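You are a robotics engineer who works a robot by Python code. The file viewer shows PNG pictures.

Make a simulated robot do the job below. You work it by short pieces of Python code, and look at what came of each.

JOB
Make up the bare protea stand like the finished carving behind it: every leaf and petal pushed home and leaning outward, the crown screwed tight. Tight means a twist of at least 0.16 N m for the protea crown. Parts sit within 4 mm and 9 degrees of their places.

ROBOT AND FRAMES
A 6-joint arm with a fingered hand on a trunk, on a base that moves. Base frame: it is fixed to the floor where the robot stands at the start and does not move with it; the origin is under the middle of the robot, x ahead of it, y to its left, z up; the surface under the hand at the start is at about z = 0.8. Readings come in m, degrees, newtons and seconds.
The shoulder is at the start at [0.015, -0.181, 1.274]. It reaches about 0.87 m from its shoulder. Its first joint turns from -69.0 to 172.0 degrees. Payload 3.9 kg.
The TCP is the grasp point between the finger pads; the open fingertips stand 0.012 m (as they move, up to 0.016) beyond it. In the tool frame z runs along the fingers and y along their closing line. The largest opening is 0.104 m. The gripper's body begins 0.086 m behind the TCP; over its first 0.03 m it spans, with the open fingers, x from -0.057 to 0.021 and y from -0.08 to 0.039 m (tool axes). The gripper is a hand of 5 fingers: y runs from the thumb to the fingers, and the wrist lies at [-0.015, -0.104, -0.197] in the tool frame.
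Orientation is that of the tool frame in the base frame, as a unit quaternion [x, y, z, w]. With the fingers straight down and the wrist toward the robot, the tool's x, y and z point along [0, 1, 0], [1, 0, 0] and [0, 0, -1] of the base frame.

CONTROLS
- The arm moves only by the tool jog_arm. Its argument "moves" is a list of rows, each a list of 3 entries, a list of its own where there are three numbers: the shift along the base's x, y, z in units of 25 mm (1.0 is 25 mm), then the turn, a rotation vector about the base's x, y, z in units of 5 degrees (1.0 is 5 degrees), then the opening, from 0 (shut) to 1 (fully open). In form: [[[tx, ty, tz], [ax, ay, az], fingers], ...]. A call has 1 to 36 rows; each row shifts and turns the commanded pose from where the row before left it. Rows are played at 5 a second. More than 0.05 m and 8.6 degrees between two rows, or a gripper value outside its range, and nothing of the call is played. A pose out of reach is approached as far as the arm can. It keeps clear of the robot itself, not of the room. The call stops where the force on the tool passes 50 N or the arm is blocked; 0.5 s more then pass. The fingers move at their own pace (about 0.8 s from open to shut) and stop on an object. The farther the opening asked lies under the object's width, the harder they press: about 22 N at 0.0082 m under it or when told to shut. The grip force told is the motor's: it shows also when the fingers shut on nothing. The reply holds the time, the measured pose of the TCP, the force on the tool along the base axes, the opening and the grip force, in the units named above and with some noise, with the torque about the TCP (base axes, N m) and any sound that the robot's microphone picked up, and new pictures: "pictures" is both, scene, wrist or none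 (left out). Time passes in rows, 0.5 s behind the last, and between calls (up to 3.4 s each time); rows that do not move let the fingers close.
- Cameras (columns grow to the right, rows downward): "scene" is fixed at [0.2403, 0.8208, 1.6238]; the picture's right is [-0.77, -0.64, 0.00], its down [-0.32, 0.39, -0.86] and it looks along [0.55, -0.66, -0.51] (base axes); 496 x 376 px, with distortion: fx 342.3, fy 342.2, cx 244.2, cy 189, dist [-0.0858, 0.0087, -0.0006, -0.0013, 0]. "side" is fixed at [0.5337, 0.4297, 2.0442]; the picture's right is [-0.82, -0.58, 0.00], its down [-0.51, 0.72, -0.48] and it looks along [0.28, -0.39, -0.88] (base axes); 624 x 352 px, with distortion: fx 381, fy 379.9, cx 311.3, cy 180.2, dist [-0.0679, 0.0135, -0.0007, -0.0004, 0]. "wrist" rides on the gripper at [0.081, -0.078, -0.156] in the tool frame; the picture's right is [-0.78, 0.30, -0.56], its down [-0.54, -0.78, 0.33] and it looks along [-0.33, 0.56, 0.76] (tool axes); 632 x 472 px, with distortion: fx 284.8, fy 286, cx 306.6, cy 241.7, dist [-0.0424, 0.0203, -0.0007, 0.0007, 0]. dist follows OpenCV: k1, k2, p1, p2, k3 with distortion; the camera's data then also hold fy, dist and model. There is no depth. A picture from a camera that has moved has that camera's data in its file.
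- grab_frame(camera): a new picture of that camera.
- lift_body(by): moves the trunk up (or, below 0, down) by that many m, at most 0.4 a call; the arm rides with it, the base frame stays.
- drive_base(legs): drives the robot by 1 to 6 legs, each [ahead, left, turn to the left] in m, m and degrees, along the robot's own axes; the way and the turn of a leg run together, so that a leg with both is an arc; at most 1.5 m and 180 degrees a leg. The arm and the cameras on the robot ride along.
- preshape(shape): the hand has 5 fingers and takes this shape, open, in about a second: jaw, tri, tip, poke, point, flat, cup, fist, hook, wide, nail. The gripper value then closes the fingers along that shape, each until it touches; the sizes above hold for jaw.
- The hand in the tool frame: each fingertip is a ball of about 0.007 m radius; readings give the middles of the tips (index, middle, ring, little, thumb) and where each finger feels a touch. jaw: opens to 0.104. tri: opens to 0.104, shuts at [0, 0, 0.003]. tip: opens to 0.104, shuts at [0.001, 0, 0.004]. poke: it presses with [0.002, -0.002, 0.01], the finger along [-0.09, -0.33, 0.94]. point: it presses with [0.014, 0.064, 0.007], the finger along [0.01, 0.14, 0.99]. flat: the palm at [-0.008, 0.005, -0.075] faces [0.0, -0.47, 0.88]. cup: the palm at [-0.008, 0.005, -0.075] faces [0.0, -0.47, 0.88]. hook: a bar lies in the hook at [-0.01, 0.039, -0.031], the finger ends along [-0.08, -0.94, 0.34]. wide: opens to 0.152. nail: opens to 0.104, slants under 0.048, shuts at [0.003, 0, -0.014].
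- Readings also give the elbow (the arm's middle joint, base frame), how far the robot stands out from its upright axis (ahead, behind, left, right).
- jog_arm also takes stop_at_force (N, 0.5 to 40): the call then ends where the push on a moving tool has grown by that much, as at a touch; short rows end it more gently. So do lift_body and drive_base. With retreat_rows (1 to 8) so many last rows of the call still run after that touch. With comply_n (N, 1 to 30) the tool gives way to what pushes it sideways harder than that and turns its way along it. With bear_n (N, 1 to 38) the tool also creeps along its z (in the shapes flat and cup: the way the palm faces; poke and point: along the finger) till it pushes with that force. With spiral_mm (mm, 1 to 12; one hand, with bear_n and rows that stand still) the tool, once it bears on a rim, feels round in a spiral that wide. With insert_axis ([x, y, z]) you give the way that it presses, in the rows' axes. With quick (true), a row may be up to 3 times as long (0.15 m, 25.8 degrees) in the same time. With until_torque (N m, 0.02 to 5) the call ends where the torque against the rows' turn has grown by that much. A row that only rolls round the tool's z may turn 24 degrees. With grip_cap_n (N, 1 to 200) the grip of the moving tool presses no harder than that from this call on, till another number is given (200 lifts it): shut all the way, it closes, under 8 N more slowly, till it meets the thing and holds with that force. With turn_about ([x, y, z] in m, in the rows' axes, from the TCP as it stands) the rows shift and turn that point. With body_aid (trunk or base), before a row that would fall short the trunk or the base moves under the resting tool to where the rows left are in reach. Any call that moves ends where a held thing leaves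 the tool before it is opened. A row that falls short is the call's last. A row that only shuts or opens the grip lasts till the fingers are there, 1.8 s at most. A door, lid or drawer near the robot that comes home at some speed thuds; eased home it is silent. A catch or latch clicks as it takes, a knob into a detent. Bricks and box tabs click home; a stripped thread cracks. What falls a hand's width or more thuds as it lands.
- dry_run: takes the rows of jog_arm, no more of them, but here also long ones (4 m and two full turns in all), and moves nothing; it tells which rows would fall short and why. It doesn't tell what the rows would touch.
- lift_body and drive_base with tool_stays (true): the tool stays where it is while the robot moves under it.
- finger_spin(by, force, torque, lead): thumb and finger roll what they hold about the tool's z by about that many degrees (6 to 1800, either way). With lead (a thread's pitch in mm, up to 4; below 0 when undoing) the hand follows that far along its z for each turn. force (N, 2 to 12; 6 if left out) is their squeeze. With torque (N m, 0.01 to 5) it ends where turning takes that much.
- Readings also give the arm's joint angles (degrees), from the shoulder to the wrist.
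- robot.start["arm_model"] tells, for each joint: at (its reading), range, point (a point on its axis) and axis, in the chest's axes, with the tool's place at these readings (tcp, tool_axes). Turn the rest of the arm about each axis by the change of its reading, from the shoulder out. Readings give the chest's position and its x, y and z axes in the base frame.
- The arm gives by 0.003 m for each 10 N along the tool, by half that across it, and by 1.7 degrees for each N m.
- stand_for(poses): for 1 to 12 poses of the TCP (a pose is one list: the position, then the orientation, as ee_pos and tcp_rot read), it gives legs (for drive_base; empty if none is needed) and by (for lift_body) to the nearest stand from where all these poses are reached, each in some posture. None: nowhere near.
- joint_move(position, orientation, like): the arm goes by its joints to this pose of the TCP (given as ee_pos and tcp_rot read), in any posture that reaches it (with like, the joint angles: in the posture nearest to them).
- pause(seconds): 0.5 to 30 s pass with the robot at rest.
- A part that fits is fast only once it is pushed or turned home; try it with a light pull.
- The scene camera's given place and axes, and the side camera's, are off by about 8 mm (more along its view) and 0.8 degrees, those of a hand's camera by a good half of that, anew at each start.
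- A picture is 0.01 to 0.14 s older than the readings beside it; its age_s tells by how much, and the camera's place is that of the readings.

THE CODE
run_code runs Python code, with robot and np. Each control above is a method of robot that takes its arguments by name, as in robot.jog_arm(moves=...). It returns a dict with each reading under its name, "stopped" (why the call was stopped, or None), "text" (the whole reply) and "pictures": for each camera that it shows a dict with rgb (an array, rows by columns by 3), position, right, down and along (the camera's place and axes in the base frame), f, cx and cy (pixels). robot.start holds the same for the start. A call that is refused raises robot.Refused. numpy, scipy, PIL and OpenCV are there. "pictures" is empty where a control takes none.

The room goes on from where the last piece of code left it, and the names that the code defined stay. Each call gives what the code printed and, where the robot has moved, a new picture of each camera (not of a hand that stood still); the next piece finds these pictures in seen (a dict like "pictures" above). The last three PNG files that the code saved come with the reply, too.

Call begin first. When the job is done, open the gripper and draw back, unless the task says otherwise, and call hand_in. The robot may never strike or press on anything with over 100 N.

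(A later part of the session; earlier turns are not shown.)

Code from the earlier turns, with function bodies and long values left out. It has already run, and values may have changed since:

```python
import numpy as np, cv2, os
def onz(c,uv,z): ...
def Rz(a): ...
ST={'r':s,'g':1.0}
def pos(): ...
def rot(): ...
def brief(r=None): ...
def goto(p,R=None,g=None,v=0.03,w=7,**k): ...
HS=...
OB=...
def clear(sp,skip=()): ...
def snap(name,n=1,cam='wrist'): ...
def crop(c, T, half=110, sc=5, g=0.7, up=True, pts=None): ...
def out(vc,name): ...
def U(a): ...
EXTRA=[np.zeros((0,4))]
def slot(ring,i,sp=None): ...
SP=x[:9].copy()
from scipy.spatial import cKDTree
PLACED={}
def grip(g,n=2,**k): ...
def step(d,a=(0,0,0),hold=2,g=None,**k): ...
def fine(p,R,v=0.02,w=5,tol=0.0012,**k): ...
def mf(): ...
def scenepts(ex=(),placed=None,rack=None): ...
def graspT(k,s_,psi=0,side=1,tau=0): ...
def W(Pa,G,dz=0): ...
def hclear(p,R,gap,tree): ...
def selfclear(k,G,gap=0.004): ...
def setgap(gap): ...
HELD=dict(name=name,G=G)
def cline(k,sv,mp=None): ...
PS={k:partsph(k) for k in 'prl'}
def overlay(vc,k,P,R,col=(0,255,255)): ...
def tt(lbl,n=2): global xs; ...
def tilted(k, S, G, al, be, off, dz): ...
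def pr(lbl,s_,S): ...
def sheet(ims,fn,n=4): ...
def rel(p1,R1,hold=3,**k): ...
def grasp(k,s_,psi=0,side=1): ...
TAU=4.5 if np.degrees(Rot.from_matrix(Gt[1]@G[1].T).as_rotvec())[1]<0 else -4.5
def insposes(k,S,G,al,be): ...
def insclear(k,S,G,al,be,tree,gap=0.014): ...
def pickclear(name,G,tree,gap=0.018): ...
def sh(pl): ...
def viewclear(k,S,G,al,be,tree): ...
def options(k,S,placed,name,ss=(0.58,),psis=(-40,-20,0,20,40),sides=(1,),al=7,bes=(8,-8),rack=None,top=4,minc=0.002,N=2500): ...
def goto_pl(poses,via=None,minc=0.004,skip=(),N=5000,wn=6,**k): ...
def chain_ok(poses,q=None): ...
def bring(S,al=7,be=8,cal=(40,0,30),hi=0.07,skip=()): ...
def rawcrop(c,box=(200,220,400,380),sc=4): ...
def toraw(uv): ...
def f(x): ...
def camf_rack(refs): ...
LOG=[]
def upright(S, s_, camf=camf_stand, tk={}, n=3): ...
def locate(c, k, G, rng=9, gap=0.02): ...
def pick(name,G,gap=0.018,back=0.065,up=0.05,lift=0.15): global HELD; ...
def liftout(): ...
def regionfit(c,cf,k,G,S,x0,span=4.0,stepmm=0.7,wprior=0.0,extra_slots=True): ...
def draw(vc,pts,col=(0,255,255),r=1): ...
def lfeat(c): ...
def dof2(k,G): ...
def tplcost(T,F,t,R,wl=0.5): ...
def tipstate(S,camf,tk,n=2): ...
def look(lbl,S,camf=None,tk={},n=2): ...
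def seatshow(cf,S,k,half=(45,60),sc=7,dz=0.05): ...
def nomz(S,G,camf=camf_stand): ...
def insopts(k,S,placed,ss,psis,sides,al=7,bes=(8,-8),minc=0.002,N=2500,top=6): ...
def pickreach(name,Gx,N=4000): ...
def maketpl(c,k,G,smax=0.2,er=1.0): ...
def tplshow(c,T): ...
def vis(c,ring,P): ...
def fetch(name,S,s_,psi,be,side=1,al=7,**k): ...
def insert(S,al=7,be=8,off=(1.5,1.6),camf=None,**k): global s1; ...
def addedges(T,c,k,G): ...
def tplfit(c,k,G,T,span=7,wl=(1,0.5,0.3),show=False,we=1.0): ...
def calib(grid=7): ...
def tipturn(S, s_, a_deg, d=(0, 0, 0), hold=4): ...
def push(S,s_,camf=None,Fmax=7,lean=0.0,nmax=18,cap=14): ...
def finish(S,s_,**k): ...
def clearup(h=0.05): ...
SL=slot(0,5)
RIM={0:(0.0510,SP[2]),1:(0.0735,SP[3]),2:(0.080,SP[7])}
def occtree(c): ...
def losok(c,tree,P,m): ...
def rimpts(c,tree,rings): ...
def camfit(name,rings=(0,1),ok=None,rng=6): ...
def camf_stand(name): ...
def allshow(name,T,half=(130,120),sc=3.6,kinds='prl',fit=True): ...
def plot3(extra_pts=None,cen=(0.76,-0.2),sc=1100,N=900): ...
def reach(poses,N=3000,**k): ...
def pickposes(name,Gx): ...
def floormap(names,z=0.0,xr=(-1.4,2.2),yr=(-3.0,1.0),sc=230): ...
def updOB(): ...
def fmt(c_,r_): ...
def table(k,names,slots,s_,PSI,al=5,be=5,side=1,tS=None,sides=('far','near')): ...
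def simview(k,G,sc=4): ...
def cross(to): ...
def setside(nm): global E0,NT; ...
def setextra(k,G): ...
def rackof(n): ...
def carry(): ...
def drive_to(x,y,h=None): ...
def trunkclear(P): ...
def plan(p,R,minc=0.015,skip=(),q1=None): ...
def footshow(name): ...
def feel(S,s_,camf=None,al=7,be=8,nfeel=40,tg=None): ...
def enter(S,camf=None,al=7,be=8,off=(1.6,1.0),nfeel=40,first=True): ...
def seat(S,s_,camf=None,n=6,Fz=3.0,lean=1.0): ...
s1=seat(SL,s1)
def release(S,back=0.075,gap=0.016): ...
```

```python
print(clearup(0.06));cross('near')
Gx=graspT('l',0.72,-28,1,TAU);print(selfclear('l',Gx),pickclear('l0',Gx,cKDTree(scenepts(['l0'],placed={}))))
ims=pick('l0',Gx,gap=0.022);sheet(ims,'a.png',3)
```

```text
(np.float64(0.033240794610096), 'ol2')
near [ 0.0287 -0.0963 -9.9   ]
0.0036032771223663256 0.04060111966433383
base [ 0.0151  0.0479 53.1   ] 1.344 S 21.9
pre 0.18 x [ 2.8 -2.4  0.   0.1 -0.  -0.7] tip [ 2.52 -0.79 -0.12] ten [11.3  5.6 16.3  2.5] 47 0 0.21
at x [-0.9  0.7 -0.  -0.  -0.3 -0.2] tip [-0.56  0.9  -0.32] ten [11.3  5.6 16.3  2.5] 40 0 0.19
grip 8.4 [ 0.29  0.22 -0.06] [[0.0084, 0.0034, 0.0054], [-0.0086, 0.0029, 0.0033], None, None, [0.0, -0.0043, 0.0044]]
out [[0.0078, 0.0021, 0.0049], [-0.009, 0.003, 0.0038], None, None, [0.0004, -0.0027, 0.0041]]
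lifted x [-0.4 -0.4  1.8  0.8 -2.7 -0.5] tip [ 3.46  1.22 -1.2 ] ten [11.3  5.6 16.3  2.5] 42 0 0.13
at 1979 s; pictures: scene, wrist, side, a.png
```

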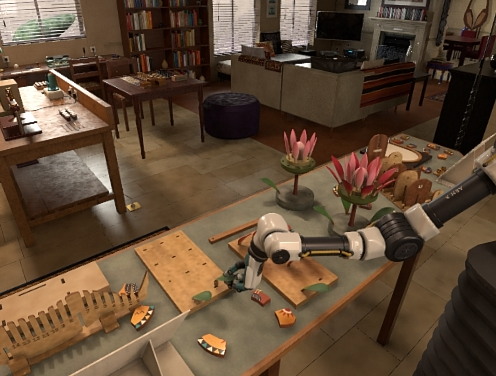

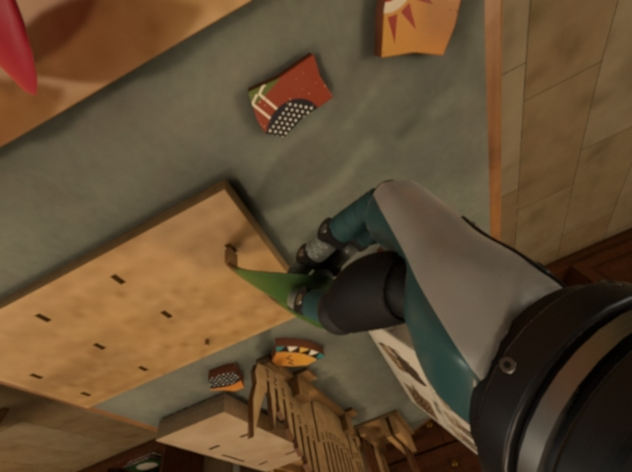

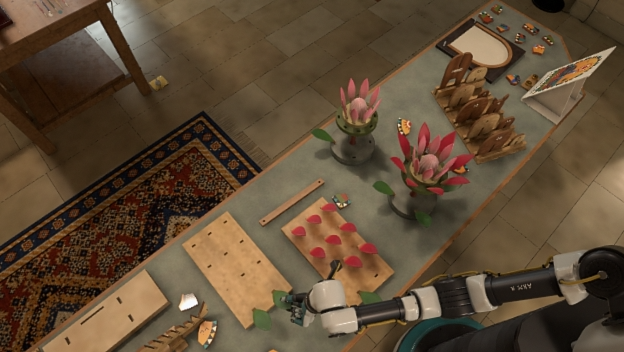

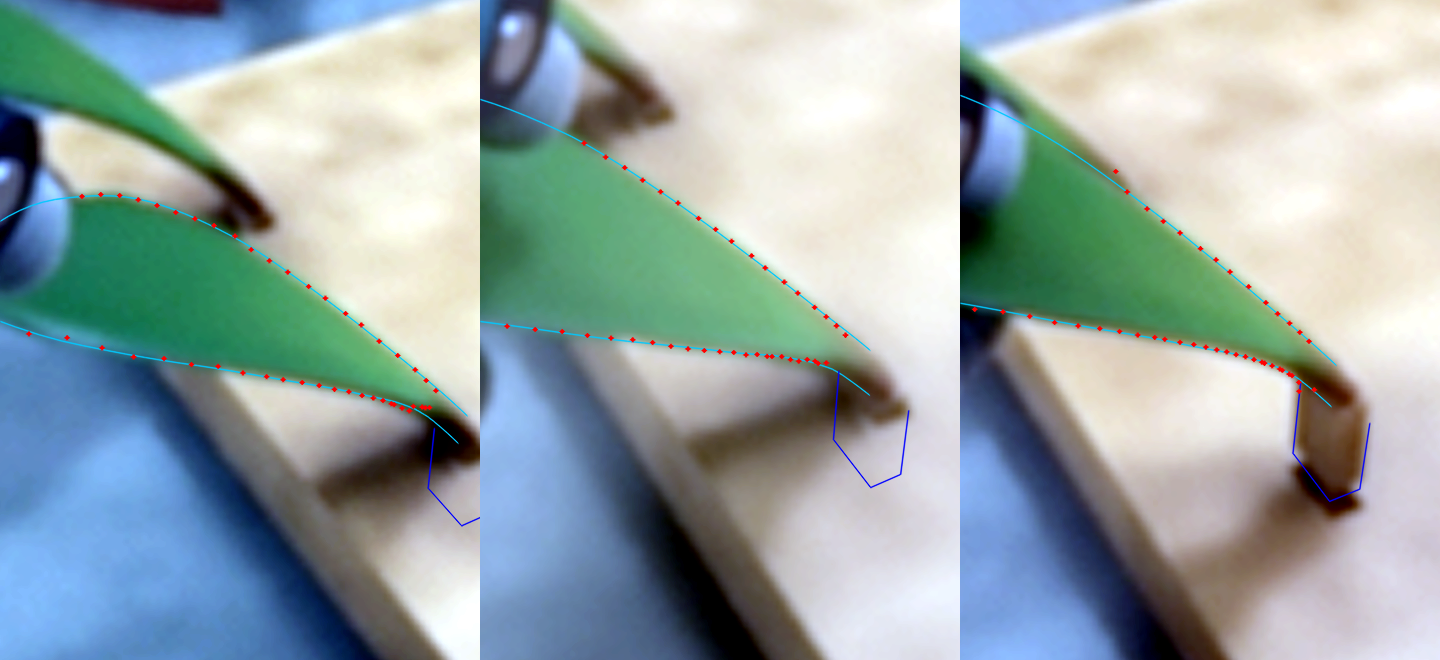

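```python
liftout();updOB();cross('far');print(ST['r'].get('touch'))
SL=slot(2,2);tS=cKDTree(scenepts(rack={}))
def poseclear(p,R,tree,gap=0.004):
    G=HELD.get('Gc',HELD['G']);Rp=R@G[1].T;P=p-Rp@G[0];X=PS[HELD['k']]@Rp.T+P
    sp=np.vstack([np.c_[HS[:,:3]@R.T+p,HS[:,3]],np.c_[EXTRA[0][:,:3]@R.T+p,EXTRA[0][:,3]]]);cl=clear(sp)
    return round(hclear(p,R,gap,tree)*1000),round(tree.query(X)[0].min()*1000-3),round(cl[0]*1000),cl[1]
for cal_ in [(45,0,30),(45,0,80),(30,25,30),(30,25,80),(30,40,30),(30,40,80),(0,0,18)]:
    print(cal_,poseclear(*tilted('l',SL,HELD['G'],6,6,cal_[:2],cal_[2]),tS))
```

```text
up [[0.009, 0.0035, 0.0048], [-0.0094, 0.0027, 0.0029], None, None, [-0.0001, -0.0031, 0.004]]
far [  1.3525  -1.0996 175.1   ]
[[0.0077, 0.0032, 0.0052], [-0.0087, 0.0044, 0.0044], None, None, [0.0001, -0.003, 0.0041]]
(45, 0, 30) (55, 54, 17, 'slabs')
(45, 0, 80) (78, 50, 22, 'stand')
(30, 25, 30) (67, 51, 10, 'stand')
(30, 25, 80) (65, 40, 10, 'stand')
(30, 40, 30) (69, 53, 4, 'slabs')
(30, 40, 80) (67, 42, 14, 'stand')
(0, 0, 18) (39, 36, -23, 'stand')
at 2028 s; pictures: scene, wrist, side
```

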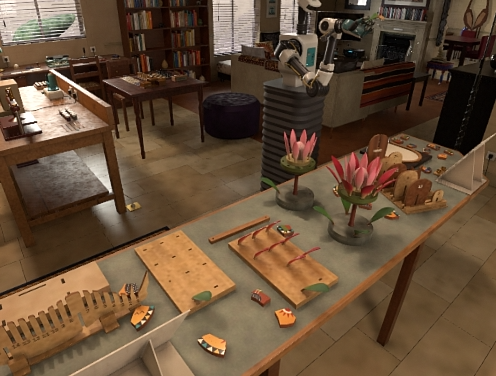

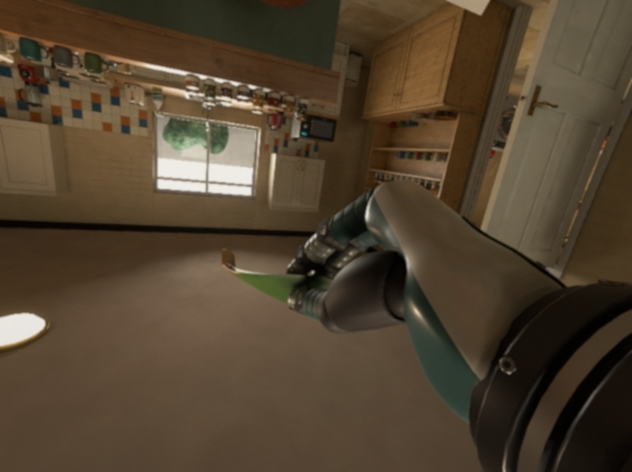

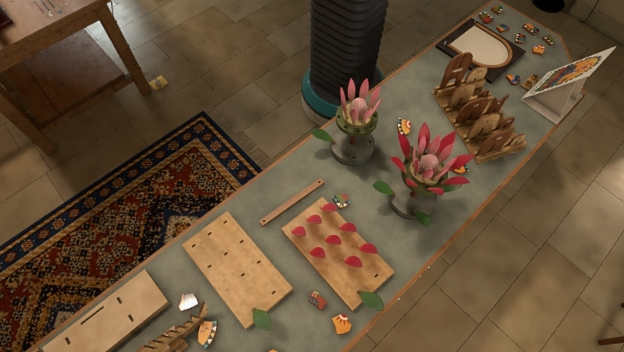

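```python
G_=HELD['G'];sk_=tuple(k_ for k_ in OB if k_ not in('slabs','slabs2','card'))
pg,Rg=W(SL,G_)
for nm,(p_,R_) in dict(cal=tilted('l',SL,G_,6,6,(45,0),30),hov=tilted('l',SL,G_,6,6,(0,0),2),seat=(pg,Rg),back=(pg-0.065*Rg[:,2],Rg),back45=(pg-0.045*Rg[:,2],Rg)).items():
    sp=np.c_[HS[:,:3]@R_.T+p_,HS[:,3]];print(nm,clear(sp,sk_),np.round(p_+R_@[-0.015,-0.104,-0.197],3))
cs=dict(seen['side']);vc=crop(cs,[0.65,-0.6,0.88],(110,90),6)
for k_ in ('slabs','slabs2'):
    x_,y_,r_,h_=OB[k_]
    for z_,col in ((0.8,(0,255,255)),(h_,(255,255,0))): draw(vc,[np.array([x_,y_,z_])+r_*U(a_) for a_ in range(0,360,8)],col,1)
sp=HS[:,:3]@Rg.T+pg;draw(vc,sp,(255,0,255),3)
out(vc['rgb'],'a.png')
```

```text
cal (np.float64(0.01729175722956441), 'slabs') [ 0.721 -0.521  1.161]
hov (np.float64(0.04406742150075931), 'slabs') [ 0.757 -0.494  1.133]
seat (np.float64(0.012118734533851455), 'slabs') [ 0.751 -0.534  1.092]
back (np.float64(-0.023602172682249015), 'slabs') [ 0.731 -0.587  1.124]
back45 (np.float64(-0.019446963679225014), 'slabs') [ 0.737 -0.571  1.114]
at 2028 s; pictures: a.png
```

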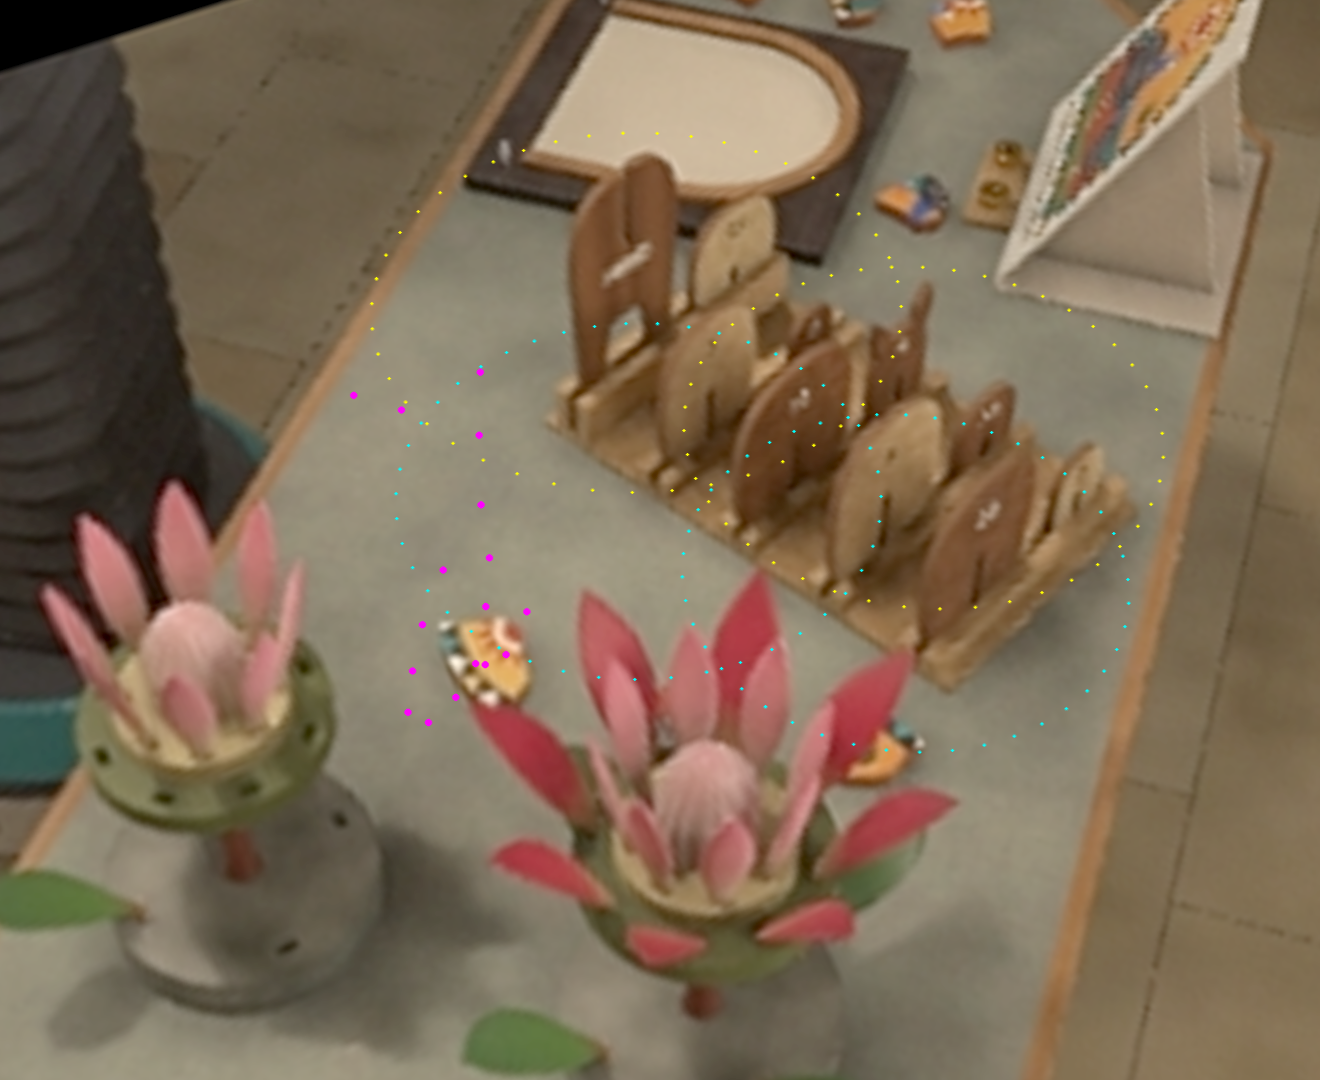

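```python
cn=[onz(vc,np.array(u_,float),0.81) for u_ in [(545,420),(950,690),(1135,510)]];print(np.round(cn,3))
e1=cn[1]-cn[0];e2=cn[2]-cn[1];print(np.linalg.norm(e1),np.linalg.norm(e2))
OB.pop('slabs');OB.pop('slabs2')
for i,t_ in enumerate(np.linspace(0.08,0.92,5)):
    for j,u_ in enumerate((0.28,0.75)):
        P_=cn[0]+e1*t_+e2*u_;OB[f'sl{i}{j}']=(P_[0],P_[1],0.095,1.0 if i==0 else 0.97)
sk_=tuple(k_ for k_ in OB if k_[:2]!='sl')
for nm,(p_,R_) in dict(cal=tilted('l',SL,G_,6,6,(45,0),30),seat=(pg,Rg),back=(pg-0.065*Rg[:,2],Rg)).items(): print(nm,clear(np.c_[HS[:,:3]@R_.T+p_,HS[:,3]],sk_))
im=bring(SL,6,6,cal=(45,0,30),hi=0.08);brief();out(np.hstack([cv2.resize(im,(540,720)),footshow('cal')]),'a.png')
```

```text
[[ 0.757 -0.773  0.81 ]
 [ 0.445 -0.548  0.81 ]
 [ 0.315 -0.73   0.81 ]]
0.38524221959702903 0.2236680925765173
cal (np.float64(0.11724746961969834), 'table')
seat (np.float64(0.059614367223157605), 'table')
back (np.float64(0.09152444431161855), 'table')
base [  1.2738  -0.9391 178.    ] 1.256 S 12.4
margin 10.505328325071389
cal x [-1.3  1.   0.6  2.1 -0.3  4.1] tip [-0.63 -0.69  0.12] ten [11.3  5.6 16.3  2.5] 46 19 0.19
t 2045.7 p [ 0.7465 -0.433   0.9587] F [-0.5, -0.5, -1.1] T [-0.02, -0.01, 0.0] gap 0.0 gf 8.2 q [55.1, 17.0, 0.0, 51.5, -6.9, -100.0, -76.4]  
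[(1, 3), (1, 4), (1, 5), (2, 1), (2, 2), (2, 3)] [[0.13, 0.03], [0.12, -0.09], [-0.26, 0.02], [-0.25, 0.19], [-0.01, 0.14], [-0.37, 0.01]] 33 [-0.5 -0.2  0.3  0.1  0.3  0.   0.3  0.1  0.1  0.7  0.2  0.2  0.1  0.2 -0.1 -0.  -0.1  0.2 -0.1  0.1 -0.   0.   0.   0.1  0.3  0.4  0.1  0.8  0.2  0.6  0.3
  0.5  0.4]
at 2046 s; pictures: scene, wrist, side, a.png
```

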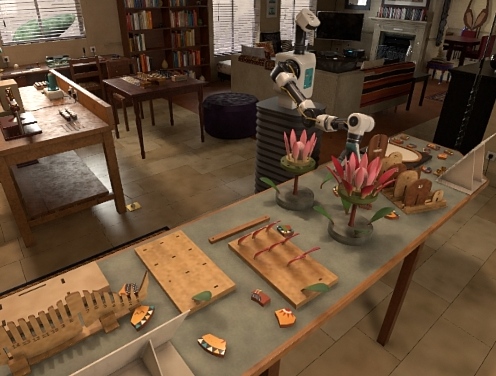

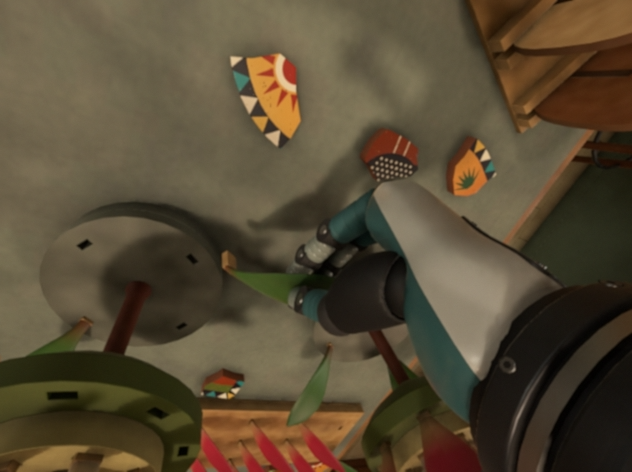

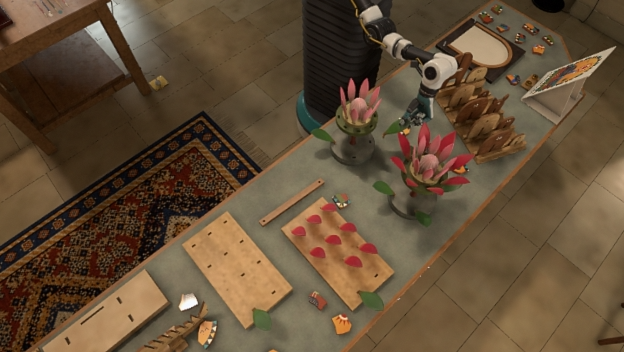

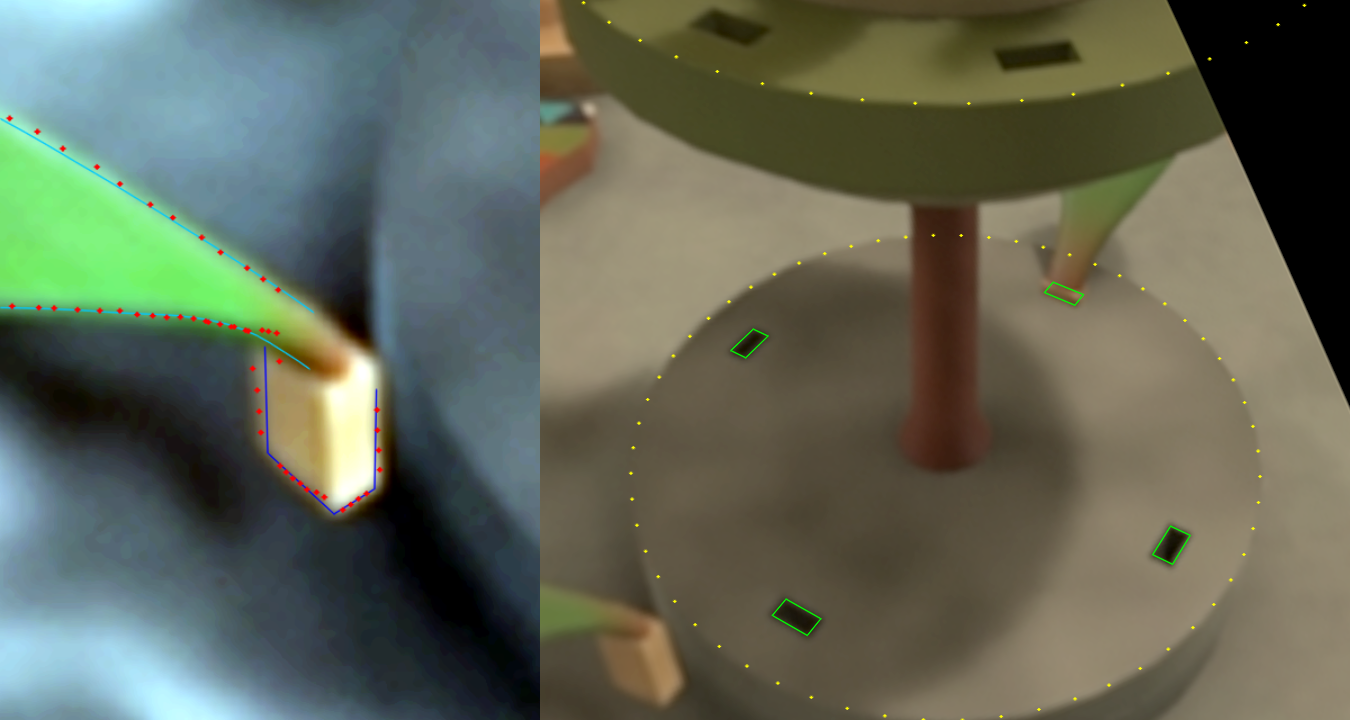

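```python
print(ST['r'].get('touch'),ST['r']['fingertips'])
def insert2(S,al=6,be=6,off=(0.8,0.4),first=True,lean=1.0,back=0.065,gap=0.022):
    global s1
    s1=enter(S,None,al,be,off=off,first=first);print(s1['ok']);sheet(LOG[-1::-2][::-1][-7:],'a.png',7)
    if not s1['ok']: return
    s1=push(S,s1,None,Fmax=3.0,lean=0.8*lean,cap=11);s1=seat(S,s1,n=4,lean=lean)
    if s1['tip'][2]<-15.3: out(release(S,back=back,gap=gap),'b.png')
    else: print('NOT released');sheet(LOG[-7:],'b.png',7)
insert2(SL)
```

```text
[[0.009, 0.0028, 0.0054], [-0.0089, 0.0036, 0.0027], None, None, [0.0002, -0.0034, 0.004]] [[0.0086, 0.0071, 0.0037], [-0.009, 0.009, 0.004], [-0.0248, -0.0044, -0.066], [-0.037, -0.0061, -0.0708], [0.0, -0.0083, 0.0024]]
above nom [ 0.3 -0.   5.8] tip [ 0.7 -0.2  5.5] d [ 0.4 -0.2] ang [ 5.6 -6.5  0.4] F [ 0.19  0.17 -0.08] cc 1.26 (4, 29) 
above nom [-0.2  0.3  3.9] tip [0.3 0.2 3.5] d [ 0.5 -0.2] ang [ 5.6 -6.6  0.5] F [-0.35  0.19 -0.05] cc 1.25 (4, 28) 
feel nom [-0.3  0.3  3.8] tip [0.2 0.1 3.5] d [ 0.4 -0.2] ang [ 5.6 -6.5  0.5] F [-0.1  -0.25 -0.29] cc 1.25 (4, 29) 
feel nom [0.9 0.8 2.7] tip [1.4 0.7 2.3] d [ 0.5 -0.1] ang [ 5.6 -6.5  0.5] F [ 0.07 -0.32 -0.04] cc 1.26 (4, 29) 
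feel nom [1.1 0.2 2.5] tip [1.7 0.  2.1] d [ 0.5 -0.2] ang [ 5.6 -6.6  0.5] F [ 0.07  0.22 -0.17] cc 1.25 (4, 29) 
feel nom [ 0.3 -0.5  1.4] tip [ 0.8 -0.7  1. ] d [ 0.5 -0.2] ang [ 5.6 -6.6  0.5] F [-0.27  0.18  0.05] cc 1.26 (4, 28) 
feel nom [ 0.3 -0.4  1.4] tip [ 0.6 -1.   1.2] d [ 0.3 -0.6] ang [ 5.4 -6.4  0.6] F [0.2  0.23 0.05] cc 1.23 (4, 30) 
feel nom [0.5 1.3 0.4] tip [0.7 0.5 0.2] d [ 0.2 -0.9] ang [ 5.3 -6.3  0.7] F [-0.33  0.13 -0.08] cc 1.23 (4, 27) 
feel nom [-0.4  1.6 -0.7] tip [ 0.3  0.6 -1.3] d [ 0.6 -1. ] ang [ 5.2 -6.7  0.8] F [ 0.3  -0.02 -0.03] cc 1.24 (3, 29) 
feel nom [ 0.1  1.  -1.6] tip [ 0.1  0.5 -1.7] d [ 0.1 -0.5] ang [ 5.4 -6.3  0.6] F [-0.04 -0.04 -0.12] cc 1.23 (3, 31) 
feel nom [ 0.2  1.1 -1.6] tip [ 0.1  0.7 -1.5] d [-0.1 -0.5] ang [ 5.5 -6.1  0.6] F [-0.33  0.06 -0.24] cc 1.24 (3, 30) 
feel nom [-0.5  1.5 -2.7] tip [ 0.2  0.6 -3.2] d [ 0.6 -1. ] ang [ 5.2 -6.7  0.7] F [-0.07 -0.14 -0.19] cc 1.23 (3, 31) 
feel nom [-0.4  1.5 -2.6] tip [ 0.5  0.5 -3.3] d [ 0.9 -1.1] ang [ 5.2 -6.9  0.7] F [-0.07  0.   -0.22] cc 1.25 (3, 29) 
feel nom [-0.3  1.7 -2.6] tip [ 0.6  0.7 -3.3] d [ 0.8 -1. ] ang [ 3.6 -4.6  0.6] F [ 0.19 -0.1  -0.22] cc 1.25 (2, 27) 
feel nom [-0.3  2.1 -4.5] tip [ 0.5  0.8 -5.1] d [ 0.7 -1.4] ang [ 3.4 -4.5  0.8] F [ 0.3  -0.23  0.01] cc 1.26 (2, 30) 
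feel nom [-1.5  1.3 -4.4] tip [-0.3  0.4 -5.4] d [ 1.2 -1. ] ang [ 1.3 -2.8  0.6] F [-0.06  0.04  0.15] cc 1.25 (2, 30) 
feel nom [-2.1  0.3 -5. ] tip [-0.5 -0.7 -6.3] d [ 1.6 -1. ] ang [-0.7 -1.   0.6] F [0.1  0.14 0.04] cc 1.22 (2, 31) 
feel nom [-2.7  0.9 -6.1] tip [-0.5 -0.5 -7.9] d [ 2.2 -1.4] ang [-0.9 -1.4  0.8] F [0.3  0.08 0.23] cc 1.19 (2, 32) 
True
push nom [-1.7  1.  -8.4] tip [-0.5 -0.4 -9.4] d [ 1.2 -1.4] ang [-0.9 -0.7  0.8] F [ 0.16 -0.06 -0.03] cc 1.18 (2, 33) 
push nom [ -1.4   0.3 -10.6] tip [ -0.4  -0.5 -11.4] d [ 1.  -0.7] ang [-0.6 -0.6  0.5] F [ 0.16 -0.05 -0.11] cc 1.15 (2, 34) 
push nom [ -1.    1.1 -12.8] tip [ -0.1   0.2 -13.5] d [ 0.9 -1. ] ang [-0.7 -0.5  0.7] F [ 0.35 -0.25  0.24] cc 1.14 (2, 33) 
push nom [ -0.9   1.6 -14.9] tip [ -0.2   0.7 -15.5] d [ 0.7 -0.9] ang [-0.6 -0.4  0.6] F [ 0.21 -0.1   0.38] cc 1.17 (2, 35) 
push nom [ -0.4   1.3 -15.7] tip [ -0.2   0.5 -15.8] d [ 0.2 -0.8] ang [-0.7 -0.   0.6] F [0.65 0.01 0.98] cc 1.17 (2, 38) 
push nom [ -0.2   1.5 -16.5] tip [ -0.3   0.2 -16.4] d [-0.1 -1.3] ang [-1.   0.1  0.8] F [ 2.16 -0.25  2.95] cc 1.18 (2, 36) 
push nom [ -0.3   0.9 -16.8] tip [ -0.7  -0.1 -16.5] d [-0.3 -1. ] ang [-1.   0.3  0.7] F [ 3.02 -0.11  4.04] cc 1.17 (2, 36) 
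seat nom [ -0.7   1.1 -16.7] tip [ -0.7  -0.2 -16.6] d [-0.  -1.3] ang [-1.   0.1  0.8] F [ 2.44 -0.29  2.6 ] cc 1.18 (2, 35) 
seat nom [ -0.7   0.9 -16.4] tip [ -0.3  -0.3 -16.7] d [ 0.4 -1.2] ang [-0.9 -0.2  0.7] F [ 2.26 -0.58  3.02] cc 1.17 (2, 35) 
seat nom [ -0.7   0.3 -16.9] tip [ -0.7  -0.4 -16.9] d [ 0.  -0.7] ang [-0.7  0.1  0.6] F [3.07 0.05 3.82] cc 1.17 (2, 36) 
seat nom [ -0.6   0.8 -16.4] tip [ -0.4  -0.3 -16.6] d [ 0.2 -1.1] ang [-0.9 -0.1  0.7] F [ 2.21 -0.17  3.06] cc 1.17 (2, 38)
at 2090 s; pictures: scene, wrist, side, a.png, b.png
```

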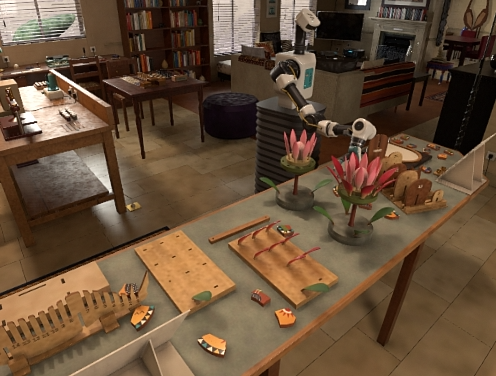

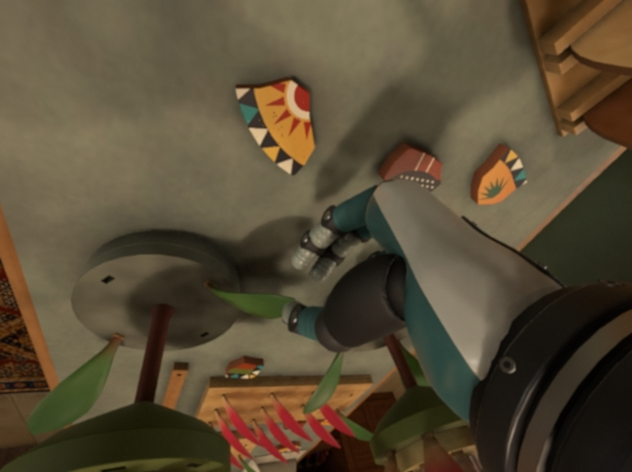

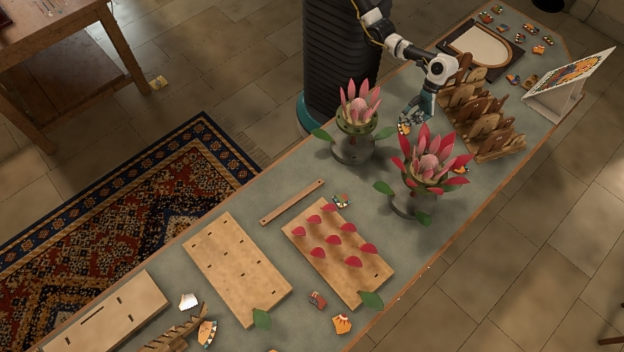

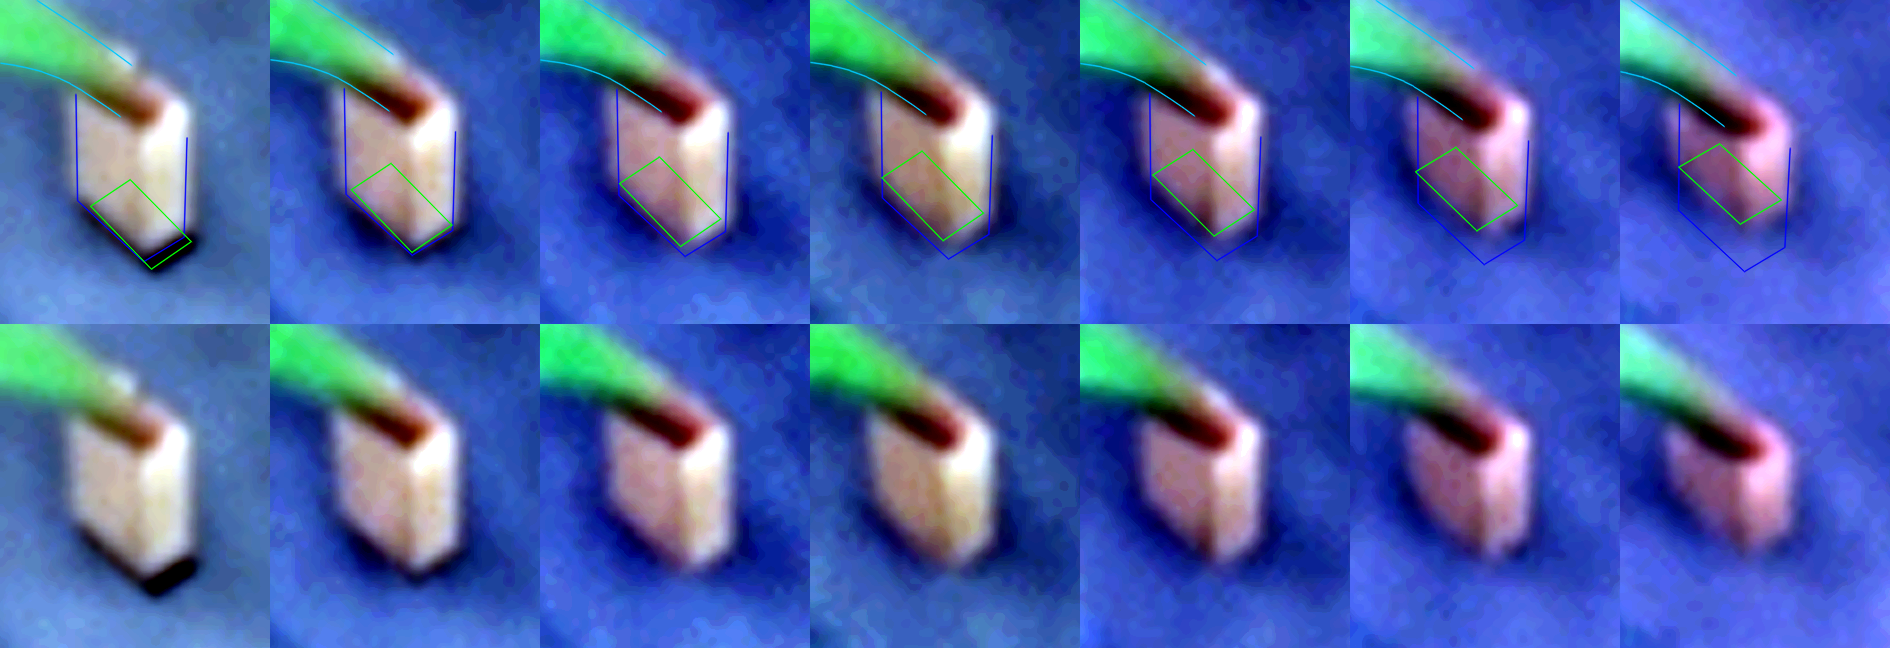

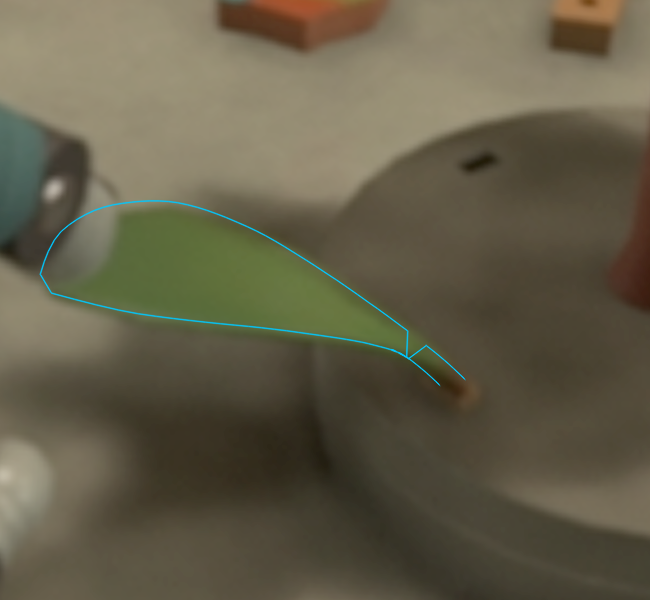

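```python
import io,contextlib
def quiet(f,*a,keep=(2,3),**k):
    b=io.StringIO()
    try:
        with contextlib.redirect_stdout(b): r=f(*a,**k)
    except Exception: print(b.getvalue());raise
    ls=b.getvalue().splitlines();bad=isinstance(r,dict) and r.get('ok') is False
    print('\n'.join(ls if bad or len(ls)<=sum(keep)+1 else ls[:keep[0]]+[f'... {len(ls)-sum(keep)} more']+ls[-keep[1]:]));return r
def insert2(S,al=6,be=6,off=(0.8,0.4),first=True,lean=1.0,back=0.065,gap=0.022):
    global s1
    s1=quiet(enter,S,None,al,be,off=off,first=first);print(s1['ok']);sheet(LOG[-1::-3][::-1][-6:],'a.png',6)
    if not s1['ok']: return
    s1=quiet(push,S,s1,None,Fmax=3.0,lean=0.8*lean,cap=11,keep=(0,3));s1=quiet(seat,S,s1,n=4,lean=lean,keep=(0,3))
    if s1['tip'][2]<-15.3: out(release(S,back=back,gap=gap),'b.png')
    else: print('NOT released');sheet(LOG[-7:],'b.png',7)
print(clearup(0.08));print(clearup(0.08));cross('near')
Gx=graspT('l',0.72,-25,1,TAU);print(selfclear('l',Gx),pickclear('l1',Gx,cKDTree(scenepts(['l1'],placed={}))))
ims=pick('l1',Gx,gap=0.022);sheet(ims,'a.png',3)
```

```text
(np.float64(0.03857470030589359), 'ol0')
(np.float64(0.09265892760596864), 'op5')
near [ 0.0281 -0.101  -9.9   ]
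0.003913882926462275 0.05468828803474713
base [ 0.0151  0.1948 54.5   ] 1.341 S 22.0
pre 0.19 x [-2.1  0.4  0.   0.   0.1 -0.6] tip [-2.5   1.63  0.14] ten [11.3  5.6 16.3  2.5] 49 0 0.18
at x [ 0.1 -2.3  0.  -0.  -0.1  0.3] tip [ 0.34 -2.68 -0.12] ten [11.3  5.6 16.3  2.5] 39 0 0.16
grip 8.0 [ 0.02 -0.18  0.17] [[0.0083, 0.0021, 0.0048], [-0.0081, 0.0031, 0.0043], None, None, [-0.0003, -0.0029, 0.004]]
out [[0.0081, 0.0026, 0.0048], [-0.0076, 0.0032, 0.0039], None, None, [-0.0002, -0.0033, 0.0039]]
lifted x [-0.3 -0.5  1.3  1.3 -1.2  0.4] tip [ 1.41  0.92 -0.07] ten [11.3  5.6 16.3  2.5] 42 0 0.16
at 2162 s; pictures: scene, wrist, side, a.png
```

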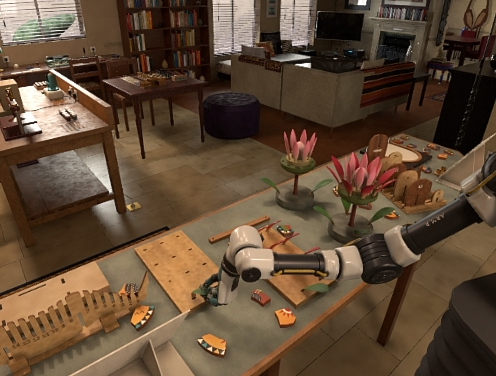

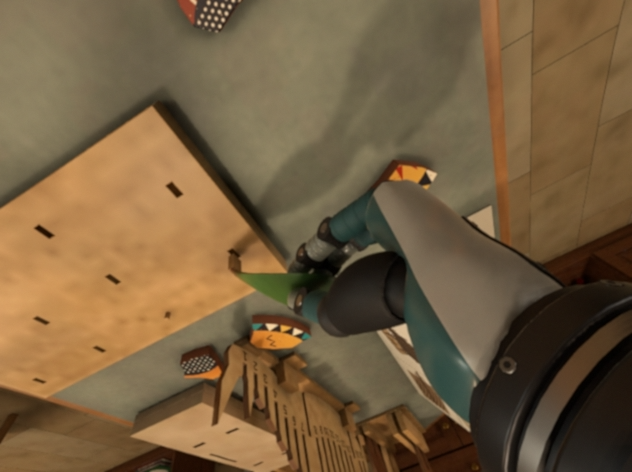

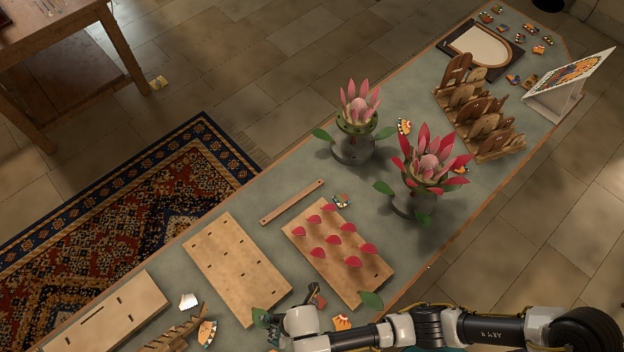

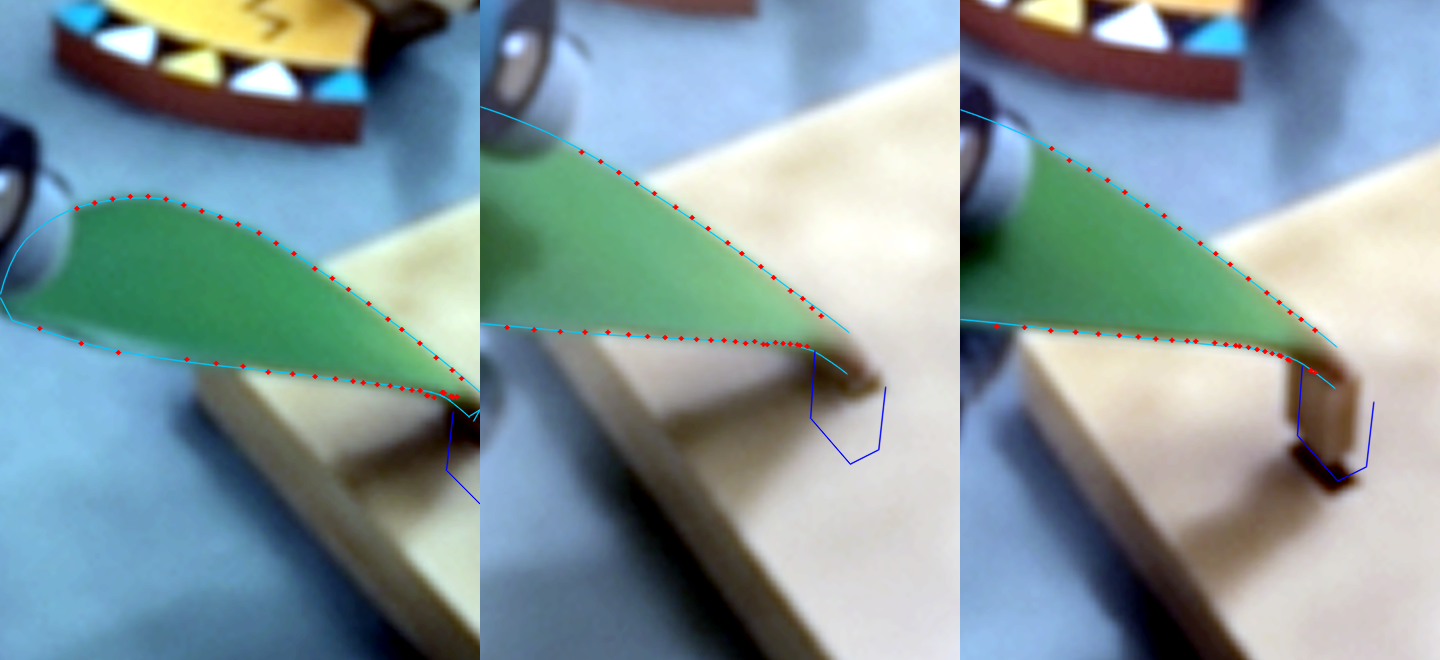

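```python
liftout();updOB();cross('far');print(ST['r'].get('touch'))
SL=slot(2,3);im=bring(SL,6,6,cal=(45,0,30),hi=0.08);brief();out(np.hstack([cv2.resize(im,(540,720)),footshow('cal')]),'a.png')
```

```text
up [[0.0083, 0.003, 0.0052], [-0.0096, 0.0036, 0.0039], None, None, [-0.0004, -0.003, 0.0042]]
far [  1.365   -1.1148 176.    ]
[[0.0077, 0.0034, 0.0035], [-0.0072, 0.0031, 0.0032], None, None, [0.0002, -0.003, 0.0043]]
base [  1.411   -0.9592 176.    ] 1.342 S 17.3
margin 18.513502793484378
cal x [ 0.8 -2.5  0.1 -0.1 -2.2  0.2] tip [ 3.87 -2.88 -2.31] ten [11.3  5.6 16.3  2.5] 44 19 0.19
t 2223.7 p [ 0.9819 -0.4731  0.9575] F [0.4, -0.2, -0.2] T [-0.02, 0.0, -0.02] gap 0.0003 gf 8.5 q [6.7, 40.0, 0.0, 103.7, 39.7, -90.6, -142.7]  
[(1, 5), (1, 6), (1, 7), (2, 1), (2, 3)] [[0.17, 0.01], [-0.05, -0.0], [-0.02, -0.04], [0.08, 0.33], [0.14, 0.31]] 33 [ 0.4  0.5 -0.5 -0.2 -0.5 -0.4 -0.5 -0.6 -0.5  1.   0.9  0.6  0.8  0.7  0.9 -0.4  0.1 -0.  -0.3 -0.1 -0.2 -0.1  0.   0.3  0.3  0.4 -0.   0.4  0.3  0.2  0.5
 -0.1  0. ]
at 2224 s; pictures: scene, wrist, side, a.png
```

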